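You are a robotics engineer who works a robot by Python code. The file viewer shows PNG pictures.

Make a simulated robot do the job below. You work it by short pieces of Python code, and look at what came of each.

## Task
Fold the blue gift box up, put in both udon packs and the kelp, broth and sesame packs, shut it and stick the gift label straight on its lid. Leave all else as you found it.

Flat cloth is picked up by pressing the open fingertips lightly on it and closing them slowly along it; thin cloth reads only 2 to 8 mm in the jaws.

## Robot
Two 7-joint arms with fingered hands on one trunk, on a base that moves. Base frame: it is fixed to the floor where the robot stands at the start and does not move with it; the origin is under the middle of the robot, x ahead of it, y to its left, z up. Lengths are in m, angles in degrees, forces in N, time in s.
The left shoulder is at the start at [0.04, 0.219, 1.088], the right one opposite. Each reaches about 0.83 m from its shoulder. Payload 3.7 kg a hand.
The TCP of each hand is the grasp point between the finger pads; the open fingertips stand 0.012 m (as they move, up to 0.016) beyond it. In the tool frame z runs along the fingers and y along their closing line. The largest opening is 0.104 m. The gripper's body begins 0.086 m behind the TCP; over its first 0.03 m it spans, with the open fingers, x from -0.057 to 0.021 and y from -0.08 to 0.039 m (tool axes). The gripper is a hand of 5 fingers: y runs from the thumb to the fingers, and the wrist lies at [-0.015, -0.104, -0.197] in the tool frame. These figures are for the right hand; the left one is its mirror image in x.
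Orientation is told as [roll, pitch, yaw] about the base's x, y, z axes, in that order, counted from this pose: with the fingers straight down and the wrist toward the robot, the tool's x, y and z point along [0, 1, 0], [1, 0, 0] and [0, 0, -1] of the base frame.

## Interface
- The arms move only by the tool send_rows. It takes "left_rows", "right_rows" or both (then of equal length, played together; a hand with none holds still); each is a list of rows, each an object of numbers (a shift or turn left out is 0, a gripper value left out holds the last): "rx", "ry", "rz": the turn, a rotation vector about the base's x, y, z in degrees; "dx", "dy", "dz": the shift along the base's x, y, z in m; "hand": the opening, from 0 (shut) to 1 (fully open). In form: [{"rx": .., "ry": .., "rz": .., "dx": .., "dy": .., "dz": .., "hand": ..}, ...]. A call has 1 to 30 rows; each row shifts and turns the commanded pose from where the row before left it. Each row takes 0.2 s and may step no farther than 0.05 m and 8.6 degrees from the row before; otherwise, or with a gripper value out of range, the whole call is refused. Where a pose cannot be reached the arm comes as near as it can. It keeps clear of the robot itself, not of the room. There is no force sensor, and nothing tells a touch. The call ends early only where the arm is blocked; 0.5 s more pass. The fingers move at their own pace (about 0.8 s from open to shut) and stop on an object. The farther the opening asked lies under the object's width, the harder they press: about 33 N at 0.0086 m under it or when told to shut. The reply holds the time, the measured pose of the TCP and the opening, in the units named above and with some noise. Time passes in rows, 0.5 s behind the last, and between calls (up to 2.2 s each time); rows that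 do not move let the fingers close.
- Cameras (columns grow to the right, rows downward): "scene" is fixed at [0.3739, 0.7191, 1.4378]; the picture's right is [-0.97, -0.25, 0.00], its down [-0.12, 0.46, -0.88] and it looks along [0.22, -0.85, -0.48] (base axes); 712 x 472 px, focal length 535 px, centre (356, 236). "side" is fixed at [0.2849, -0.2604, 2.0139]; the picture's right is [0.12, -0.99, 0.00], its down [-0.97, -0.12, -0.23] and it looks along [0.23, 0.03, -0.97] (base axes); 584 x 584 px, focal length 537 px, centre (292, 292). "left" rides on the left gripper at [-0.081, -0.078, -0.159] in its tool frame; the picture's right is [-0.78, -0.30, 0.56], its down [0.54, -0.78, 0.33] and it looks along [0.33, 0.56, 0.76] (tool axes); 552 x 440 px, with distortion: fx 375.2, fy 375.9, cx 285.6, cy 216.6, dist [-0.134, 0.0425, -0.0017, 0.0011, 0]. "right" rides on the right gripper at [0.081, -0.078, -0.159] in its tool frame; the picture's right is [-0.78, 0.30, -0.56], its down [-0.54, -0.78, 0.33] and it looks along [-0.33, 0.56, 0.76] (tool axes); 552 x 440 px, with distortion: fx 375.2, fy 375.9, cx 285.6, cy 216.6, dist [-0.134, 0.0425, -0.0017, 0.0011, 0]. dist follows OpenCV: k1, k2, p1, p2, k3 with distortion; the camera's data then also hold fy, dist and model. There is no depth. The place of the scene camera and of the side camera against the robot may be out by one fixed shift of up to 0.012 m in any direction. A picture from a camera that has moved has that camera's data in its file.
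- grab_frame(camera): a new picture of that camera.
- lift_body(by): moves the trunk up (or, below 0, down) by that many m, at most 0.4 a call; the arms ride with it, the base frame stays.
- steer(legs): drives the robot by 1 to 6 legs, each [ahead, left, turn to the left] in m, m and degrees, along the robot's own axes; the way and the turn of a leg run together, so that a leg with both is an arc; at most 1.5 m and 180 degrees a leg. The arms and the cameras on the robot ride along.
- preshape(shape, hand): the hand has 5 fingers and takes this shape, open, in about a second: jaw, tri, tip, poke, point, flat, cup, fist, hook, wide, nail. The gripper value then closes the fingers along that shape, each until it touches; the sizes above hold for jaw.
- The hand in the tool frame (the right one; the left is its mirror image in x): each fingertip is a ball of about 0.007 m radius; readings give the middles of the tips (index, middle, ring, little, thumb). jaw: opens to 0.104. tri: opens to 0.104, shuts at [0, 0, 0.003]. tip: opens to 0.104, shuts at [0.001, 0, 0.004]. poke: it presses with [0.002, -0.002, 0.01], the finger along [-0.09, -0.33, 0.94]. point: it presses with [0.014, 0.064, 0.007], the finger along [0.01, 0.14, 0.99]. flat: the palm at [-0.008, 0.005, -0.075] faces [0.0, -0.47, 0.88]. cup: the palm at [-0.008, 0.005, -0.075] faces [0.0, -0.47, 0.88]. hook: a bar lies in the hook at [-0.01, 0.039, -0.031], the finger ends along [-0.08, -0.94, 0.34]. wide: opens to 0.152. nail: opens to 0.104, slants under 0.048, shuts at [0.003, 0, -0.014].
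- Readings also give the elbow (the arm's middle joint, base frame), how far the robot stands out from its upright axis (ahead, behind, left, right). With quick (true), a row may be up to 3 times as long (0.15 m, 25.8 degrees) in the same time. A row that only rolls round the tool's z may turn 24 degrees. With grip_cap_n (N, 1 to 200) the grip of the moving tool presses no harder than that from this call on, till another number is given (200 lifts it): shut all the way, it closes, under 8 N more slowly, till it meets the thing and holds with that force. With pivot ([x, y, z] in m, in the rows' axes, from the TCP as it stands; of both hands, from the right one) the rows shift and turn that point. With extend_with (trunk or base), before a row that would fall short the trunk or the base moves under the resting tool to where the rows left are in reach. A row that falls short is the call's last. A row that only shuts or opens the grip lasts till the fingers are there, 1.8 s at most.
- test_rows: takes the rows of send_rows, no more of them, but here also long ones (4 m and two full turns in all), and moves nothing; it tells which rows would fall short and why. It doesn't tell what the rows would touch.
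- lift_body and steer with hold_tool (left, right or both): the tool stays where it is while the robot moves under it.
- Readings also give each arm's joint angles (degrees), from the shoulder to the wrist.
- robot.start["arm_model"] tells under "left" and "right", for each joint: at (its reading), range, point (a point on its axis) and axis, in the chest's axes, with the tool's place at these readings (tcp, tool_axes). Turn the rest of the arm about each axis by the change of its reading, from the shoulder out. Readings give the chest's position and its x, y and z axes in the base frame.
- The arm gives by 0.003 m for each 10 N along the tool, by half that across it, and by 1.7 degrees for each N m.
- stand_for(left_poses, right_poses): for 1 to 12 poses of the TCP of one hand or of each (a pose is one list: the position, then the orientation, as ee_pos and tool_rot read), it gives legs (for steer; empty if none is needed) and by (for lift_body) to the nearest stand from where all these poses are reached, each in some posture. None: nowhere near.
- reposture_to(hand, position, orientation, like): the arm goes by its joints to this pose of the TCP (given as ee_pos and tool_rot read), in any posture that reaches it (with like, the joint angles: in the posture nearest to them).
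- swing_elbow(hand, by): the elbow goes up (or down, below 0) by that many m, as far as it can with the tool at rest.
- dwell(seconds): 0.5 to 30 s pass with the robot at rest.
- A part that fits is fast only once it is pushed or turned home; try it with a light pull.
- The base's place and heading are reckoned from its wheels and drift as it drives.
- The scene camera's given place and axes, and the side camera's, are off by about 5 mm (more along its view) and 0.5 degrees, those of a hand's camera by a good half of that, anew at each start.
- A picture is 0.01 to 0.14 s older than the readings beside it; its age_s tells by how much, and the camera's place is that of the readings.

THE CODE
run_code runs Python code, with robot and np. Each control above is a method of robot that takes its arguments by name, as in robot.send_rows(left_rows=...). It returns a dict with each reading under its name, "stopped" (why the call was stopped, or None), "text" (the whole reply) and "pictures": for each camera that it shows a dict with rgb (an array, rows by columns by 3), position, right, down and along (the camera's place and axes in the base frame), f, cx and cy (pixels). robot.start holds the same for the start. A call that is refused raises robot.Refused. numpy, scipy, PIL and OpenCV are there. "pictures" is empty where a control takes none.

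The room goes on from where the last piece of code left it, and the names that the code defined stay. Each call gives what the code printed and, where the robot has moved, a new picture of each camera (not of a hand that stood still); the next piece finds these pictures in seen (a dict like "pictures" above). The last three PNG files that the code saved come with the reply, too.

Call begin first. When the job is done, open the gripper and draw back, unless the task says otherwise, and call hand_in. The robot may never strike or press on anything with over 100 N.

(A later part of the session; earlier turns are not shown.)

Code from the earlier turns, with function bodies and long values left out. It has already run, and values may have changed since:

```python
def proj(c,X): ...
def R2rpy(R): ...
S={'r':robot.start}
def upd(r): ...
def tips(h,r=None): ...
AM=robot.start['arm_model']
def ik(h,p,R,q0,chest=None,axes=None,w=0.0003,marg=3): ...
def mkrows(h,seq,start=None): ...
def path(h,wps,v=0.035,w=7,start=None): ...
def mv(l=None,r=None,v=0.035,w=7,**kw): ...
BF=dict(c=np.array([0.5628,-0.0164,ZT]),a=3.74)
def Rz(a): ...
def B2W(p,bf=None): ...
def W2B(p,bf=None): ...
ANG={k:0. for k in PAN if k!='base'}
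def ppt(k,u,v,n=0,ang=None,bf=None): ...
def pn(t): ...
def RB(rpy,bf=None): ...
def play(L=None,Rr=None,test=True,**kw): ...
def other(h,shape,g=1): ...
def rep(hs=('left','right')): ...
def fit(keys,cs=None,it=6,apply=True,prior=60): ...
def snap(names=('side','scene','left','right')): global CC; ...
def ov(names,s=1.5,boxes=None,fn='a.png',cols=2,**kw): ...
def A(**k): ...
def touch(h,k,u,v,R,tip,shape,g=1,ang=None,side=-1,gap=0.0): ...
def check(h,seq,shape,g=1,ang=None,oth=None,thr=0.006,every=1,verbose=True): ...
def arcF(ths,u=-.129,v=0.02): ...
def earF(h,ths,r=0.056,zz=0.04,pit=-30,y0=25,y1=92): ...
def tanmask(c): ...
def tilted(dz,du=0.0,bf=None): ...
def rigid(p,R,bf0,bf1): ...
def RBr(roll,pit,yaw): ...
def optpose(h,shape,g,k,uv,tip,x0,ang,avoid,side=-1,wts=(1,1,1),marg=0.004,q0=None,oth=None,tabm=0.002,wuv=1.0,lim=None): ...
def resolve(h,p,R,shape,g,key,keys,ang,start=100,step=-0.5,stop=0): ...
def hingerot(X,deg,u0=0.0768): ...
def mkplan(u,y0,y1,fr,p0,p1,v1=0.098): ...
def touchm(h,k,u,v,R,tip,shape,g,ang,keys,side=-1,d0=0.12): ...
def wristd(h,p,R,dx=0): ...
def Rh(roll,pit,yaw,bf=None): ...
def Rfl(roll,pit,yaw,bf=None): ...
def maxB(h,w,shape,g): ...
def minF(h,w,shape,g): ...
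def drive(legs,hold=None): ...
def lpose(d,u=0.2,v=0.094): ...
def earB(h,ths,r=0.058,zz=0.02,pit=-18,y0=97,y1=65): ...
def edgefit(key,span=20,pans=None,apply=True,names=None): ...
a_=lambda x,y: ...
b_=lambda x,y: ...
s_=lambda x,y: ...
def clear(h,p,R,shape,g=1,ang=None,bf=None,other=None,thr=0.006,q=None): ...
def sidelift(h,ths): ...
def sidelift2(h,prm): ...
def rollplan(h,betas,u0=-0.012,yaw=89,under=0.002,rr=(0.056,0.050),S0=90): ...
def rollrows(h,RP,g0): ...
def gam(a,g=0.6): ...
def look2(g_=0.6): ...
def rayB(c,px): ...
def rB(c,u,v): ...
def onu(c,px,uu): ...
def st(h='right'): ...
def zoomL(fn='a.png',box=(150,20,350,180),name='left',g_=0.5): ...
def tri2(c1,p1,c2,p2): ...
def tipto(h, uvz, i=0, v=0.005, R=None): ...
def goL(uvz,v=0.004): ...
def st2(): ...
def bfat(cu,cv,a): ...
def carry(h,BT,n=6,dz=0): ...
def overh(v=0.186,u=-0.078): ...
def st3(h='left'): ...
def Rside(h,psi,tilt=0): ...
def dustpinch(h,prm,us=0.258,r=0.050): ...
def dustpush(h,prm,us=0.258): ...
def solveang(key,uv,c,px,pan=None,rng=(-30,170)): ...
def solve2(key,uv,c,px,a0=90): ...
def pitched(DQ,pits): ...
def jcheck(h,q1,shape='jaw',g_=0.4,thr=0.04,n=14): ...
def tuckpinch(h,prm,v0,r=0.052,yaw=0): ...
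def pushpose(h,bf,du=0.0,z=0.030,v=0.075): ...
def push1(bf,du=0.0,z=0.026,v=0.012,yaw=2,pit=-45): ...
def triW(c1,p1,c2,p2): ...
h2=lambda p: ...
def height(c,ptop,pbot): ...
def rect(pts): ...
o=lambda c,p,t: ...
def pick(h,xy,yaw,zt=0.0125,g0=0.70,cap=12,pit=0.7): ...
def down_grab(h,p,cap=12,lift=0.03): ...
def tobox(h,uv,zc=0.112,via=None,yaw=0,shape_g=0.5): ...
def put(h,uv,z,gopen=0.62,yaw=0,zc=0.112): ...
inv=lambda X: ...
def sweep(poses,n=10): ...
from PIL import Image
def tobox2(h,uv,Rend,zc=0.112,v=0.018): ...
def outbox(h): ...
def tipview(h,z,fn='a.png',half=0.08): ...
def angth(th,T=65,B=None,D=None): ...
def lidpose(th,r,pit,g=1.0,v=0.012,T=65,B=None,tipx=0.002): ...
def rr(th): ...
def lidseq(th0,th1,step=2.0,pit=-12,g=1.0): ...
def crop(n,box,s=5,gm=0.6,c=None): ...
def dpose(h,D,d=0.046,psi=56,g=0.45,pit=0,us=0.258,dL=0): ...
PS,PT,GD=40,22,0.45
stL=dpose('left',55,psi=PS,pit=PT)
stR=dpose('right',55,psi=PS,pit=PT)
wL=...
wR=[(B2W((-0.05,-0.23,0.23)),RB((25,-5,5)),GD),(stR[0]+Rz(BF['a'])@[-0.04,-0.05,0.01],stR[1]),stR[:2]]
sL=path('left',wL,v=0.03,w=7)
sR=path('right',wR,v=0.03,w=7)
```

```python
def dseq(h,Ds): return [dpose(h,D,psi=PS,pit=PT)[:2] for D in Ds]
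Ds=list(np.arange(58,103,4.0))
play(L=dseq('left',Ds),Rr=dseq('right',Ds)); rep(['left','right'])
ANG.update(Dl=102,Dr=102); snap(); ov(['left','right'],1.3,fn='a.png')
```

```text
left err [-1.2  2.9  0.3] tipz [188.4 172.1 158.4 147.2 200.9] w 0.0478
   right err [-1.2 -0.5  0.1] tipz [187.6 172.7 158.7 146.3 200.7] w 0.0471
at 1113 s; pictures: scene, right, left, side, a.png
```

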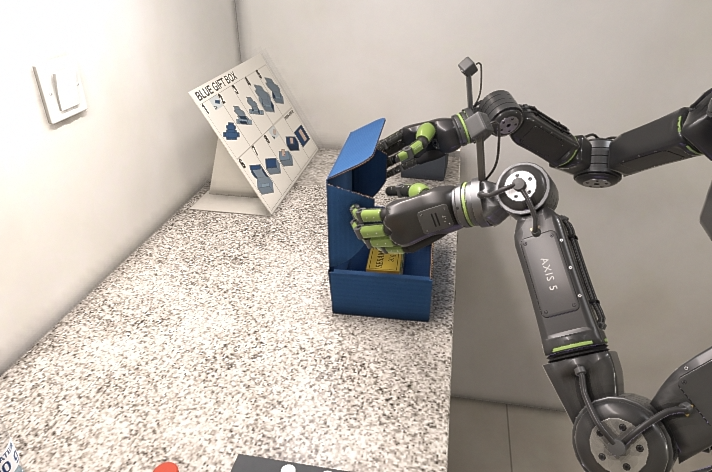

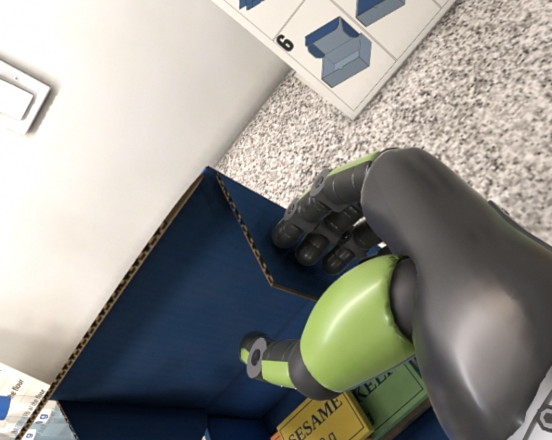

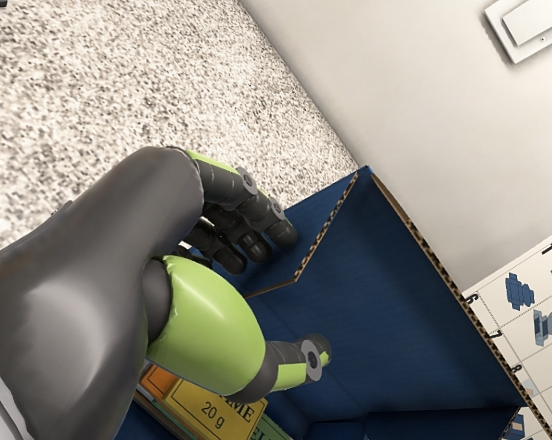

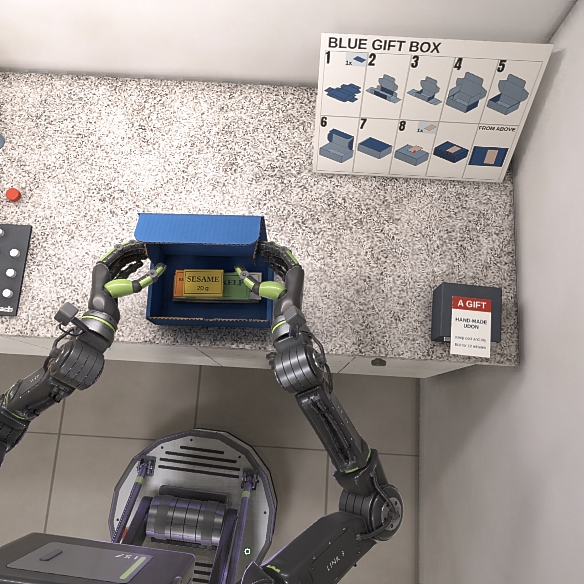

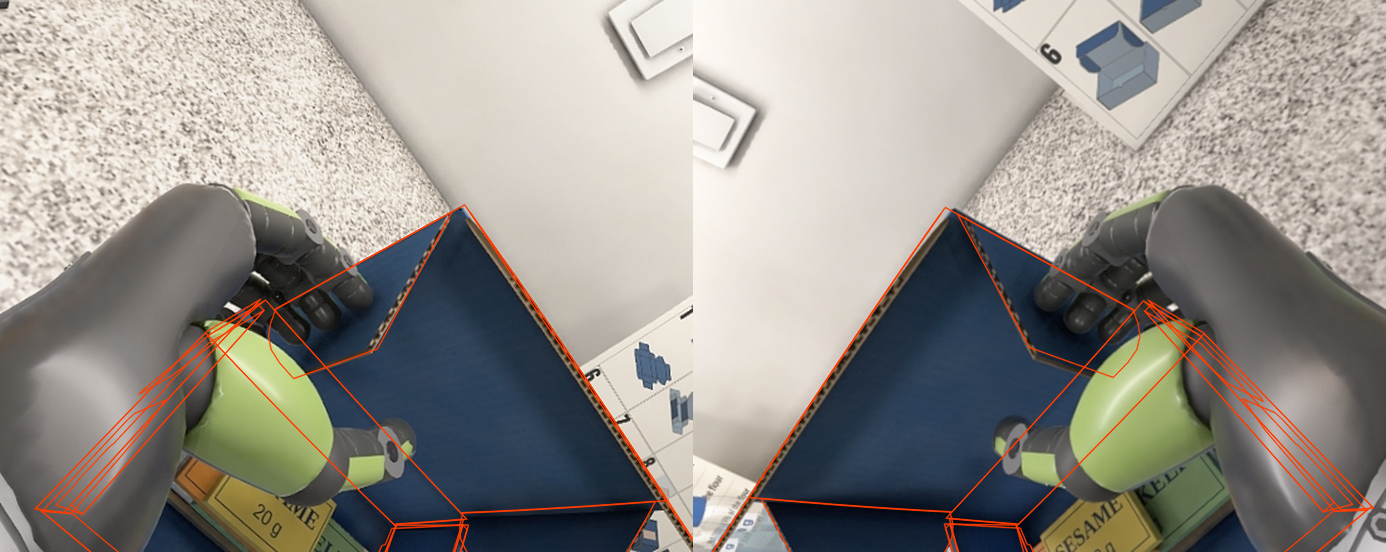

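```python
Ds=[105,108,111,114,116.5]
play(L=dseq('left',Ds),Rr=dseq('right',Ds)); rep(['left','right'])
ANG.update(Dl=116,Dr=116); snap(('left','right')); ov(['left','right'],1.3,fn='a.png')
upd(robot.dwell(seconds=30))
Ds=[110,102,94,86,78,70]
play(L=dseq('left',Ds),Rr=dseq('right',Ds)); upd(robot.dwell(seconds=3))
ANG.update(Dl=90,Dr=90); snap(); ov(['left','right'],1.3,fn='b.png')
```

```text
left err [ 0.4  3.2 -0.2] tipz [187.  172.2 157.8 146.6 200.3] w 0.0472
   right err [-0.7 -0.5  0.9] tipz [189.  173.4 159.4 147.  201.4] w 0.0469
at 1149 s; pictures: scene, right, left, side, a.png, b.png
```

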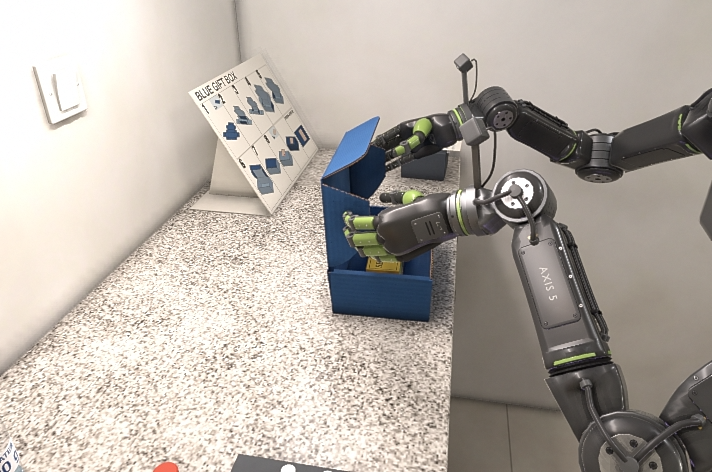

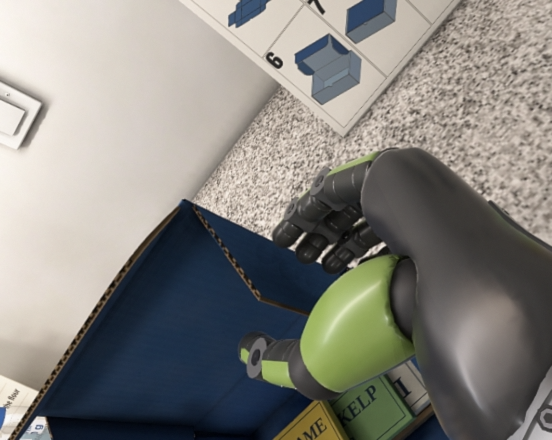

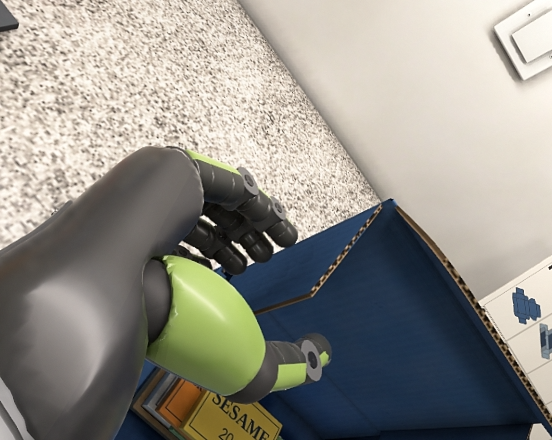

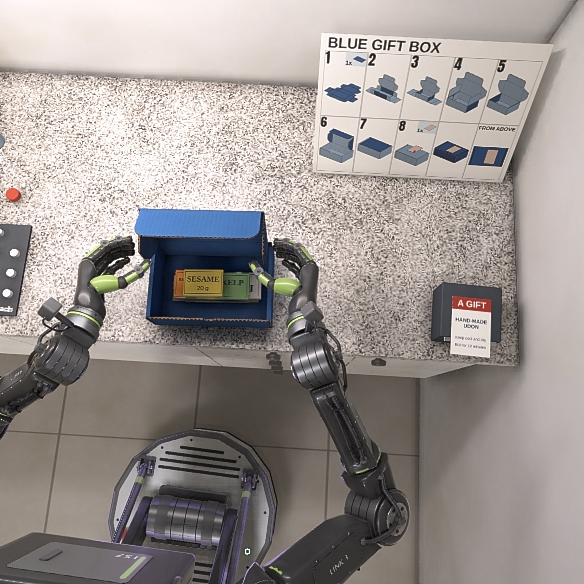

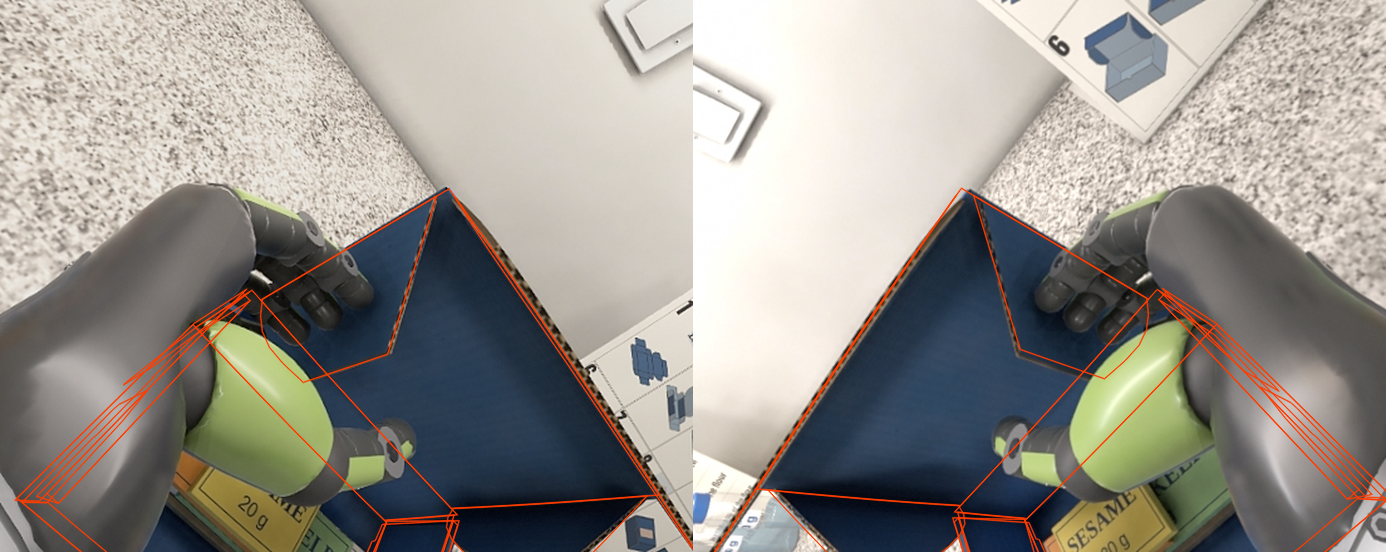

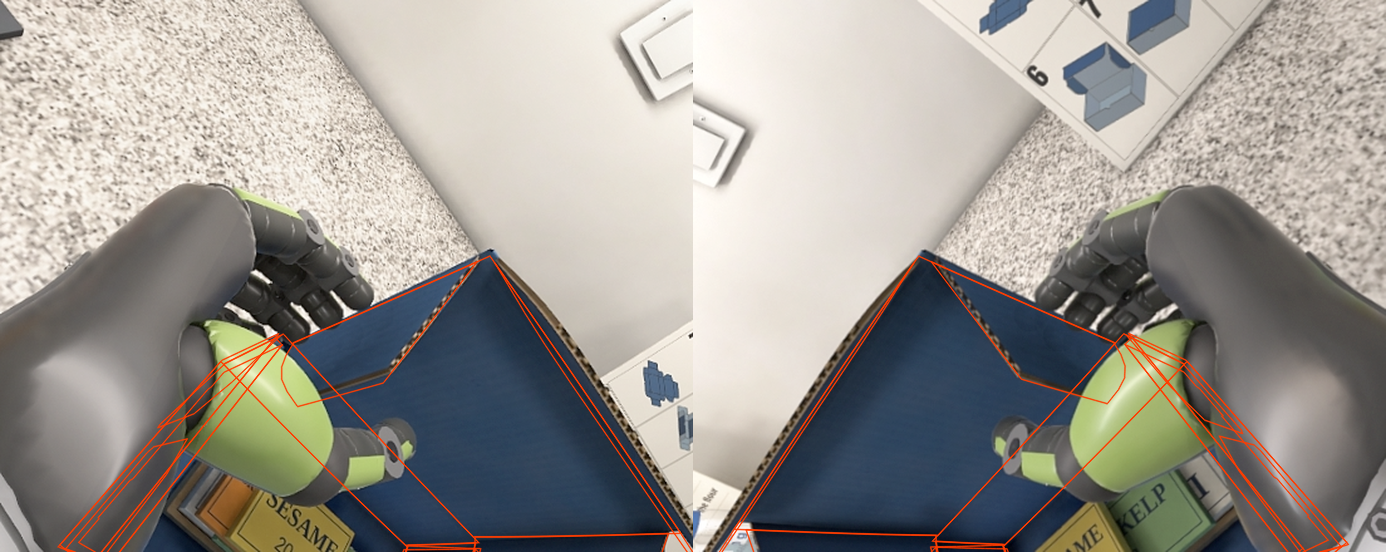

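```python
Image.fromarray(np.hstack([crop('left',(290,185,410,315),6,0.7),crop('right',(165,185,285,315),6,0.7)])).save('a.png')
Image.fromarray(crop('side',(125,200,285,275),9,0.6)).save('b.png')
fit(['L','Dl','Dr','T'],apply=False)
```

```text
fit {'L': 1.3, 'Dl': 93.4, 'Dr': 88.0, 'T': 63.6} med px 0.71 | box in counter frame [-37.3 -54.2   0. ] 2.38
at 1149 s; pictures: a.png, b.png
```

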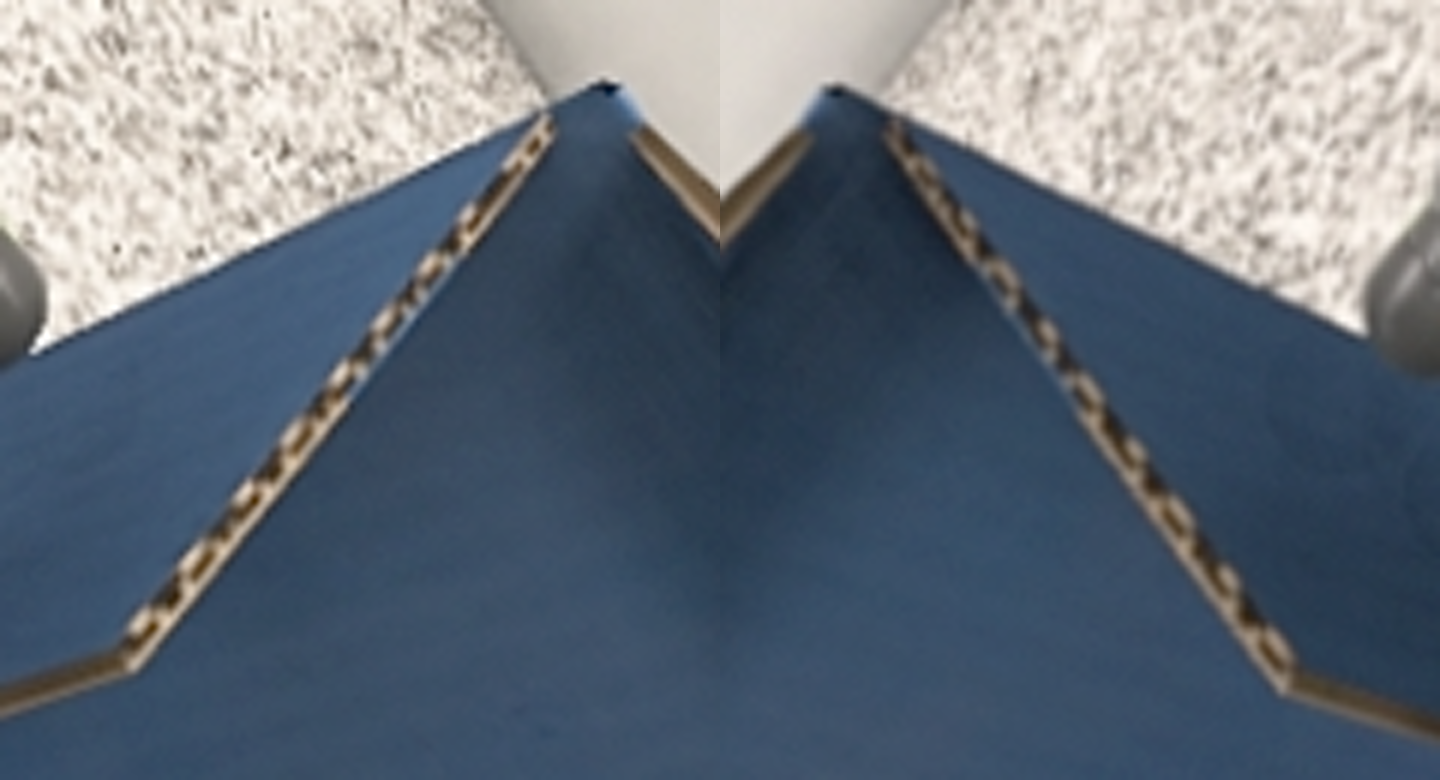

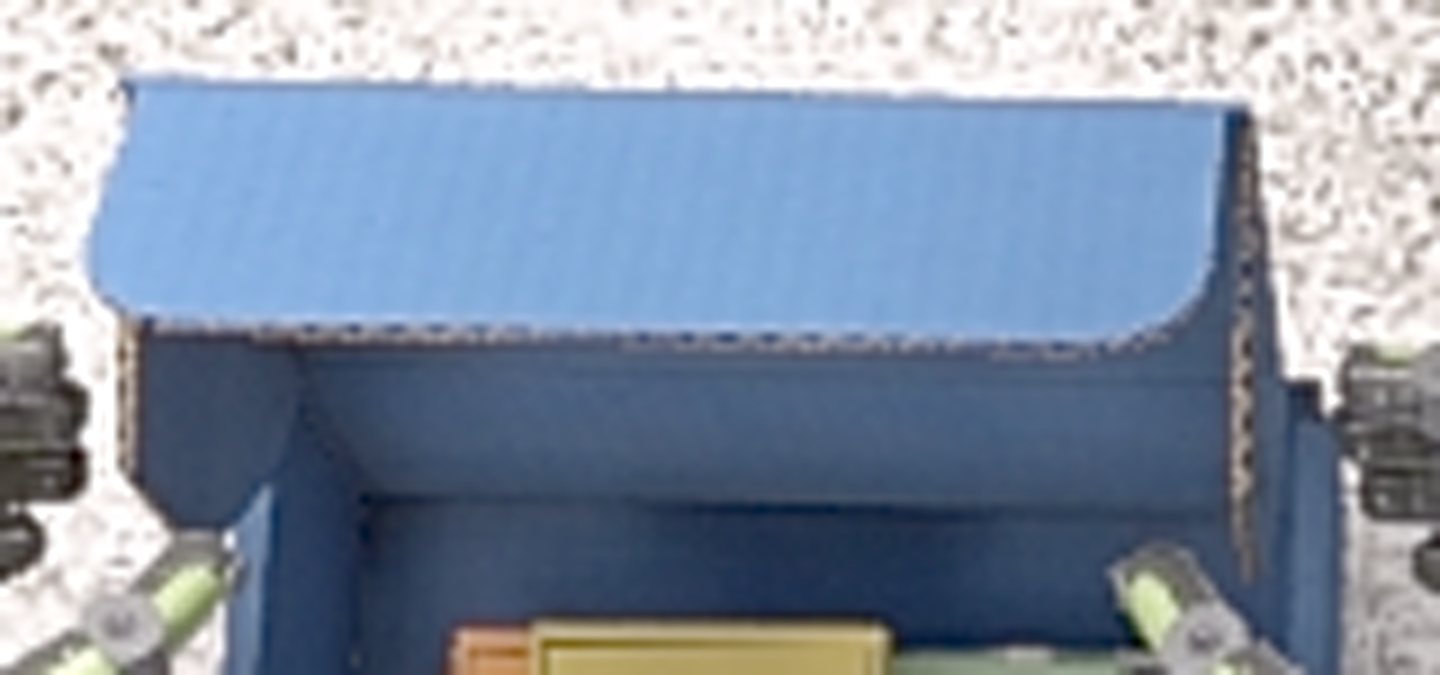

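```python
ANG['L']=1.3
for h,k,s,off,a,b in [('left','Dl',1,(290,185,0),(547,122),(127,660)),('right','Dr',-1,(165,185,720),(893,126),(1288,680))]:
    c=CC[h]; px=lambda p: np.array([off[0]+(p[0]-off[2])/6-0.5,off[1]+p[1]/6-0.5]); obs=px(b)-px(a)
    best=[]
    for D in np.arange(80,100,0.25):
        an=A(**{k:D}); m=proj(c,ppt(k,0.276,s*0.178,0,an))[0]-proj(c,ppt(k,0.3,s*0.1095,0,an))[0]
        best.append((abs(np.arctan2(m[1],m[0])-np.arctan2(obs[1],obs[0])),D,m.round(1)))
    print(k,min(best,key=lambda x:x[0])[1:],obs.round(1))
```

```text
Dl (np.float64(89.0), array([-71.9,  92.1])) [-70.   89.7]
Dr (np.float64(91.0), array([66.3, 92.6])) [65.8 92.3]
at 1149 s; pictures: none, as the robot has not moved
```

```python
ANG.update(Dl=89.5,Dr=90.5,T=64)
pl=B2W((0.0,0.225,0.06)); Rl=RB((0,-30,-85))
wL=[stL[:2],(stL[0]+Rz(BF['a'])@[-0.04,0.05,0.01],stL[1]),(B2W((-0.05,0.23,0.19)),RB((-25,-5,-5))),(B2W((-0.03,0.24,0.14)),RB((0,-20,-55)),0.1),(pl,Rl)]
p92,R96,_,_=lidpose(92,0.135,-12,v=-0.003); b=W2B(p92)
wR=[stR[:2],(stR[0]+Rz(BF['a'])@[-0.04,-0.05,0.01],stR[1]),(B2W((-0.05,-0.23,0.25)),RB((25,-5,5)),1.0),(B2W((-0.02,-0.10,0.305)),R96),(B2W((b[0]+0.006,b[1],0.305)),R96)]
sL=path('left',wL,v=0.03,w=7); sR=path('right',wR,v=0.03,w=7)
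check('left',sL,'jaw',GD,thr=0.02); check('right',sR[:8],'jaw',GD,thr=0.02);check('right',sR[8:],'jaw',1,thr=0.02)
play(L=sL); play(Rr=sR)
mv(r=[(B2W((b[0]+0.006,b[1],b[2])),R96)],v=0.025); rep(['left','right']); print(S['r']['left_joint angles'],S['r']['right_joint angles'])
```

```text
left n 28 ik err 0.0 q end [ 49.  36. -37.  71. 111. -70. -69.] {'Dl': (2.9, 'th2', 0)}
right n 8 ik err 0.0 q end [ 43.  60. -23. 100.  79. -52.  66.] {'Dr': (2.4, 'th2', 0)}
right n 17 ik err 0.0 q end [ 88.  17. -52.  78.  43. -90.  39.] {}
   left err [-1.9  1.7 -1.7] tipz [60.2 61.  64.9 76.4 49.3] w 0.0115
   right err [-1.6  0.6  0.3] tipz [215.  213.4 217.6 235.8 190.2] w 0.0991
[50.0, 38.1, -40.1, 71.9, 114.5, -68.4, -69.3] [79.6, 22.0, -59.4, 86.6, 40.1, -82.5, 46.4]
at 1163 s; pictures: scene, right, left, side
```

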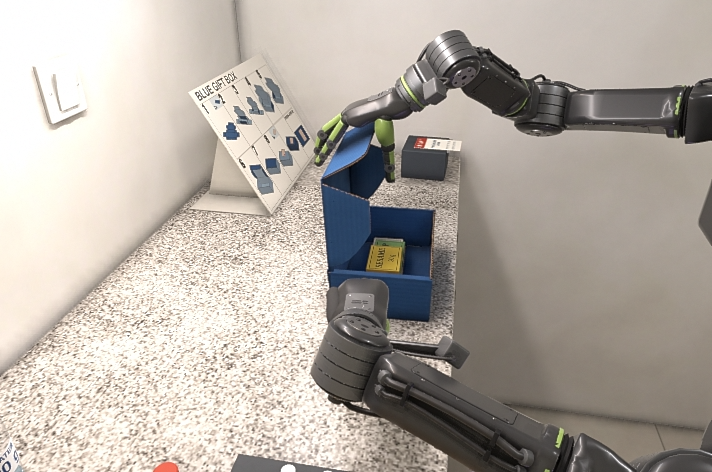

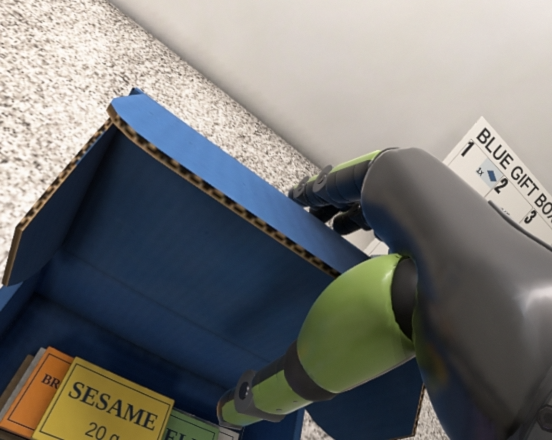

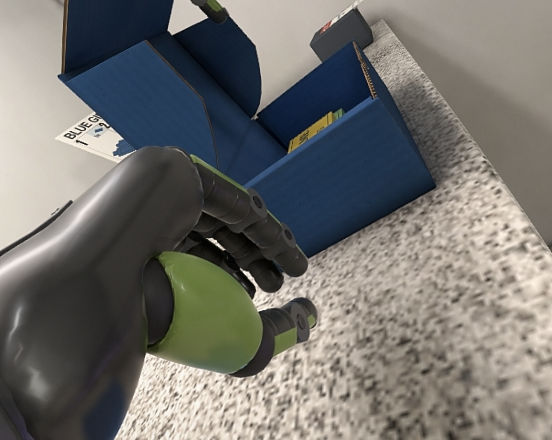

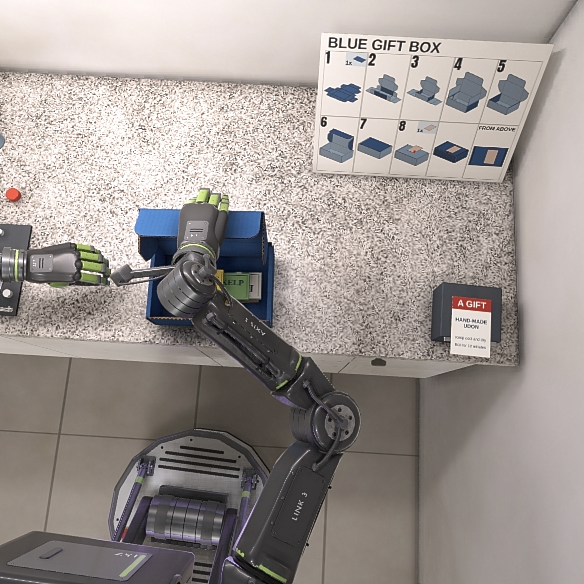

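```python
play(Rr=lidseq(92,72,step=2.5)+lidseq(71,63,step=1.0)); rep(['right'])
ANG.update(angth(63,D=90)); snap(); fit(['x','y','a','B','L'],apply=False)
Image.fromarray(np.hstack([crop('left',(215,20,345,170)),crop('right',(0,130,150,280))])).save('a.png')
ov(['left','scene'],1.3,fn='b.png')
```

```text
right err [ 0.4 -1.7  1.7] tipz [200.  198.1 202.3 220.5 175.7] w 0.0991
fit {'x': -3.1, 'y': 0.2, 'a': -0.2, 'B': 91.8, 'L': 22.2} med px 0.62 | box in counter frame [-40.4 -53.7   0. ] 2.19
at 1167 s; pictures: scene, right, side, a.png, b.png
```

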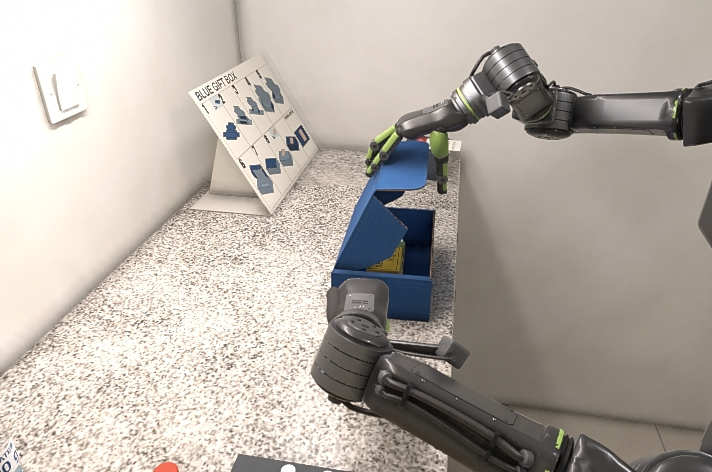

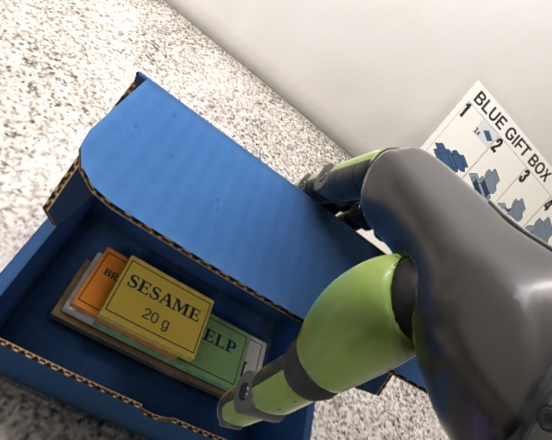

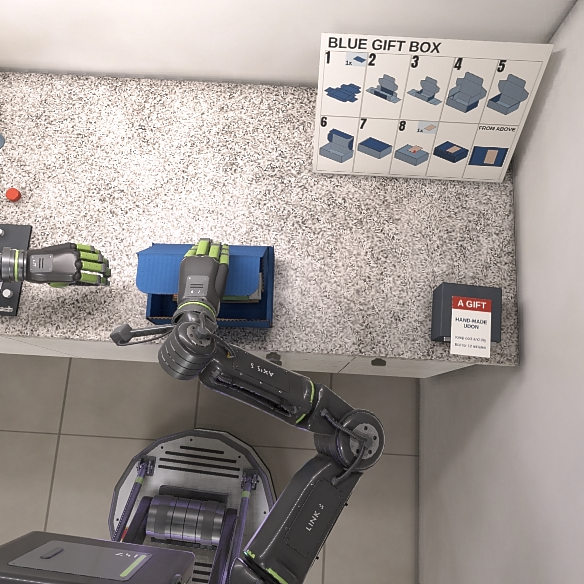

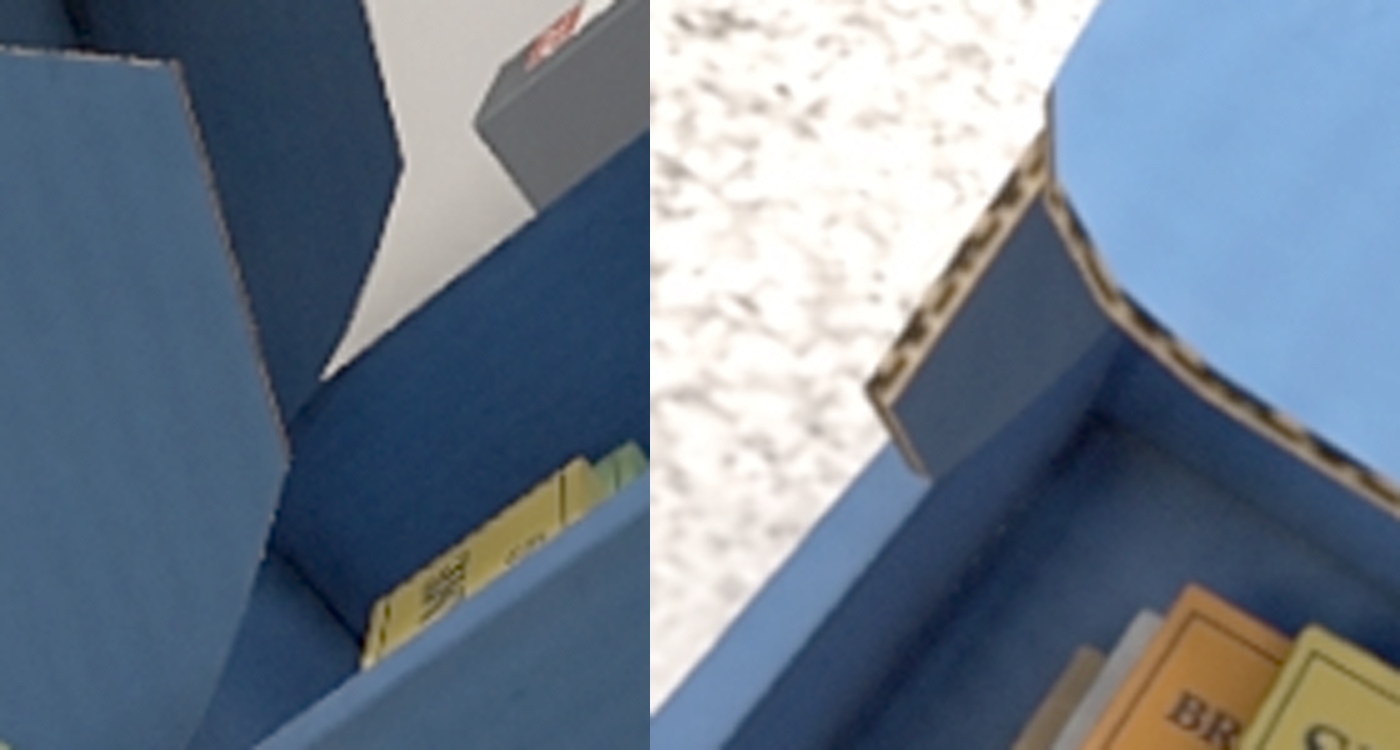

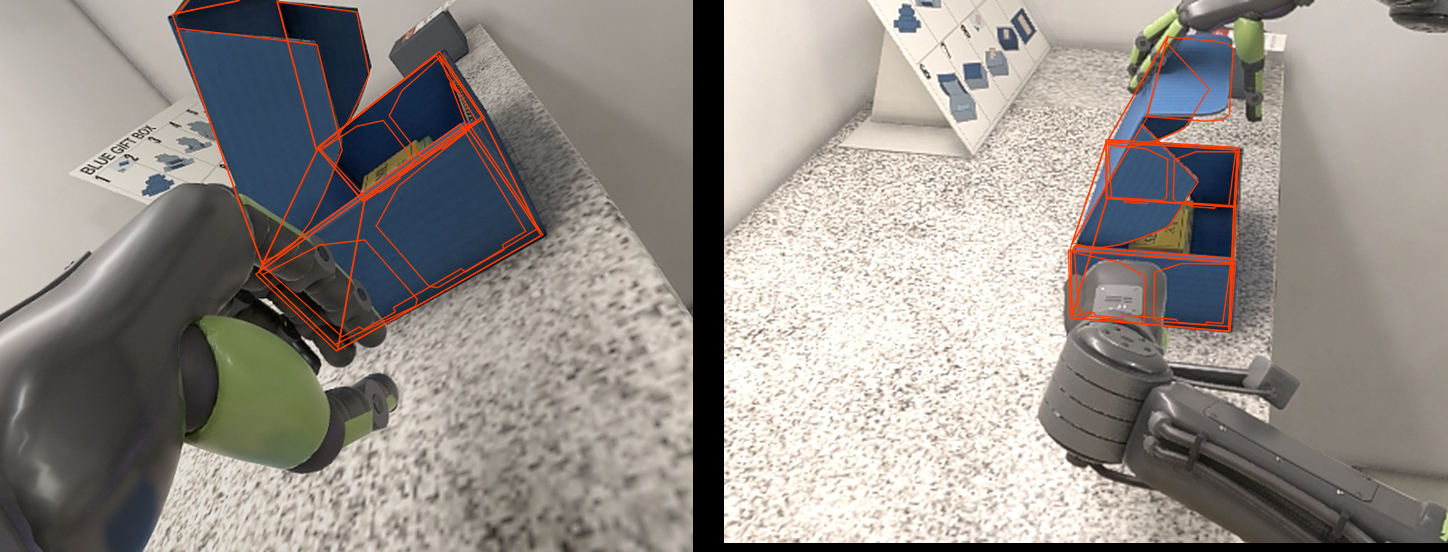

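```python
play(Rr=lidseq(63,45,step=1.2)); rep(['right'])
ANG.update(angth(45,D=90)); snap(); fit(['x','y','a','B','L','T'],apply=False)
ov(['left','right'],1.3,fn='a.png')
Image.fromarray(crop('left',(180,0,440,220),4)).save('b.png')
```

```text
right err [0.7 0.  1.1] tipz [173.7 172.8 177.  195.2 150.5] w 0.0979
fit {'x': -3.1, 'y': 0.4, 'a': -0.4, 'B': 91.7, 'L': 40.9, 'T': 61.4} med px 0.71 | box in counter frame [-40.4 -53.6   0. ] 1.99
at 1171 s; pictures: scene, right, side, a.png, b.png
```

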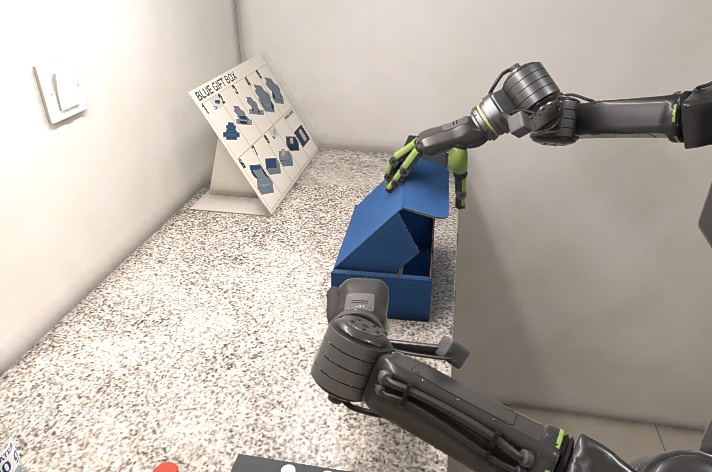

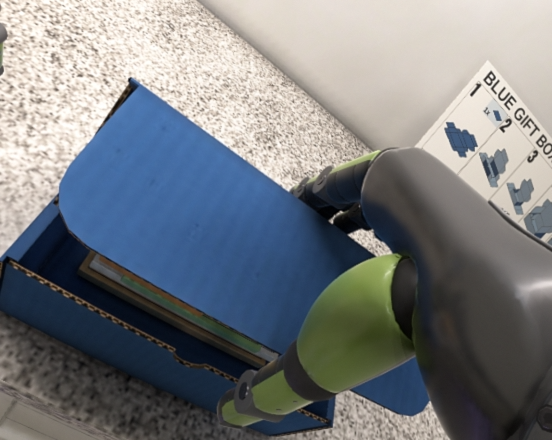

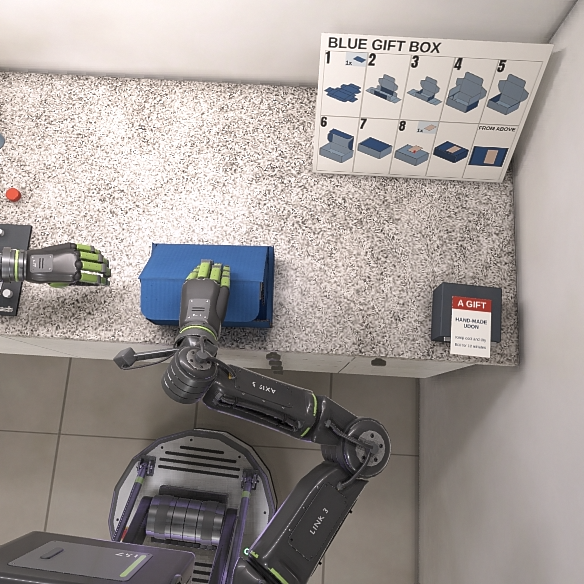

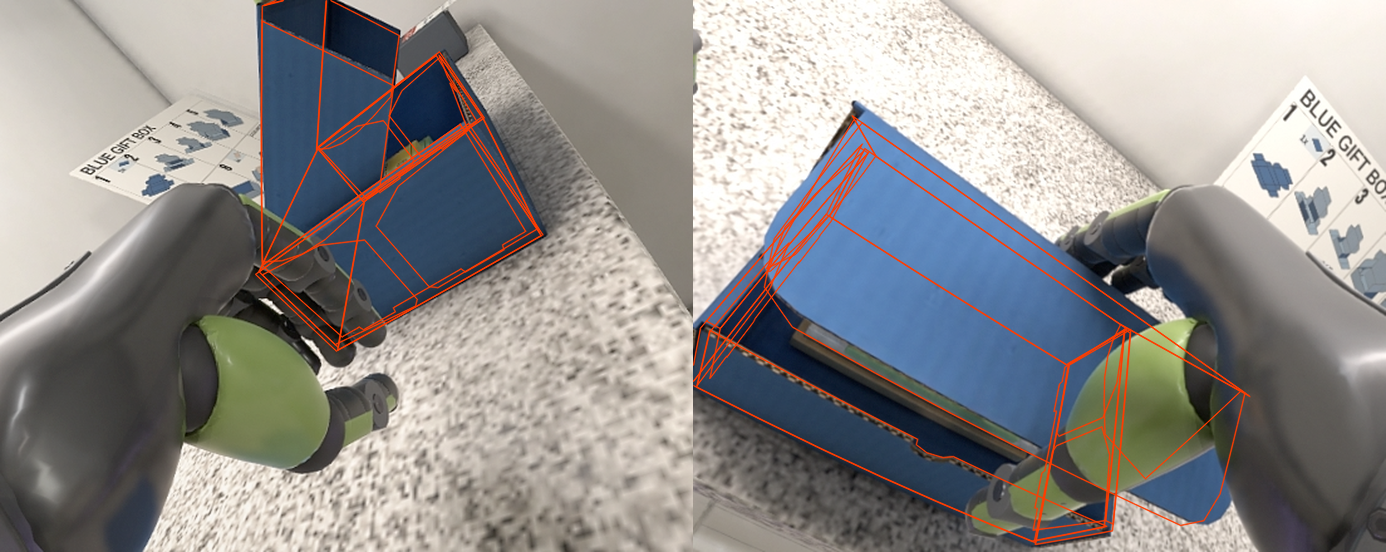

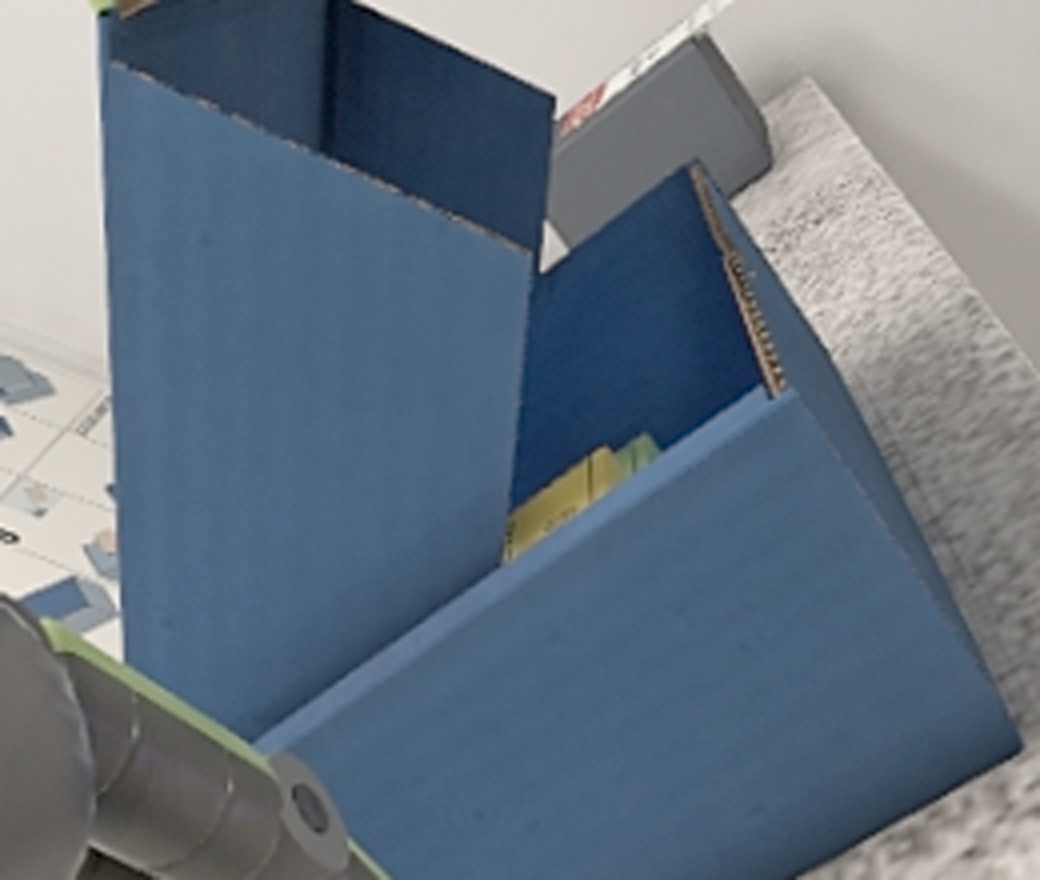

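```python
pl=B2W((0.018,0.215,0.085)); Rl=RB((0,-44,-85))
sL=path('left',[(pl,Rl)],v=0.02,w=4); check('left',sL,'jaw',0.1,thr=0.04,oth=other('right','jaw',1)); play(L=sL)
play(Rr=lidseq(45,34,step=1.2)); upd(robot.dwell(seconds=0.5)); rep(['right'])
ANG.update(angth(36,D=90,T=63)); snap(); print(W2B(CC['left']['position']))
fit(['x','y','a','B','L','T'],apply=False)
ov(['left','right'],1.3,fn='a.png')
Image.fromarray(crop('left',(200,0,500,280),4)).save('b.png')
```

```text
left n 4 ik err 0.0 q end [ 49.  33. -33.  63. 123. -70. -78.] {}
   right err [-0.3 -1.4 -0.1] tipz [152.4 152.8 157.3 175.5 131. ] w 0.0958
[-0.076   0.3678  0.1422]
fit {'x': -1.8, 'y': 0.0, 'a': -0.4, 'B': 91.9, 'L': 54.9, 'T': 62.0} med px 0.68 | box in counter frame [-39.1 -54.    0. ] 2.01
at 1177 s; pictures: scene, right, left, side, a.png, b.png
```

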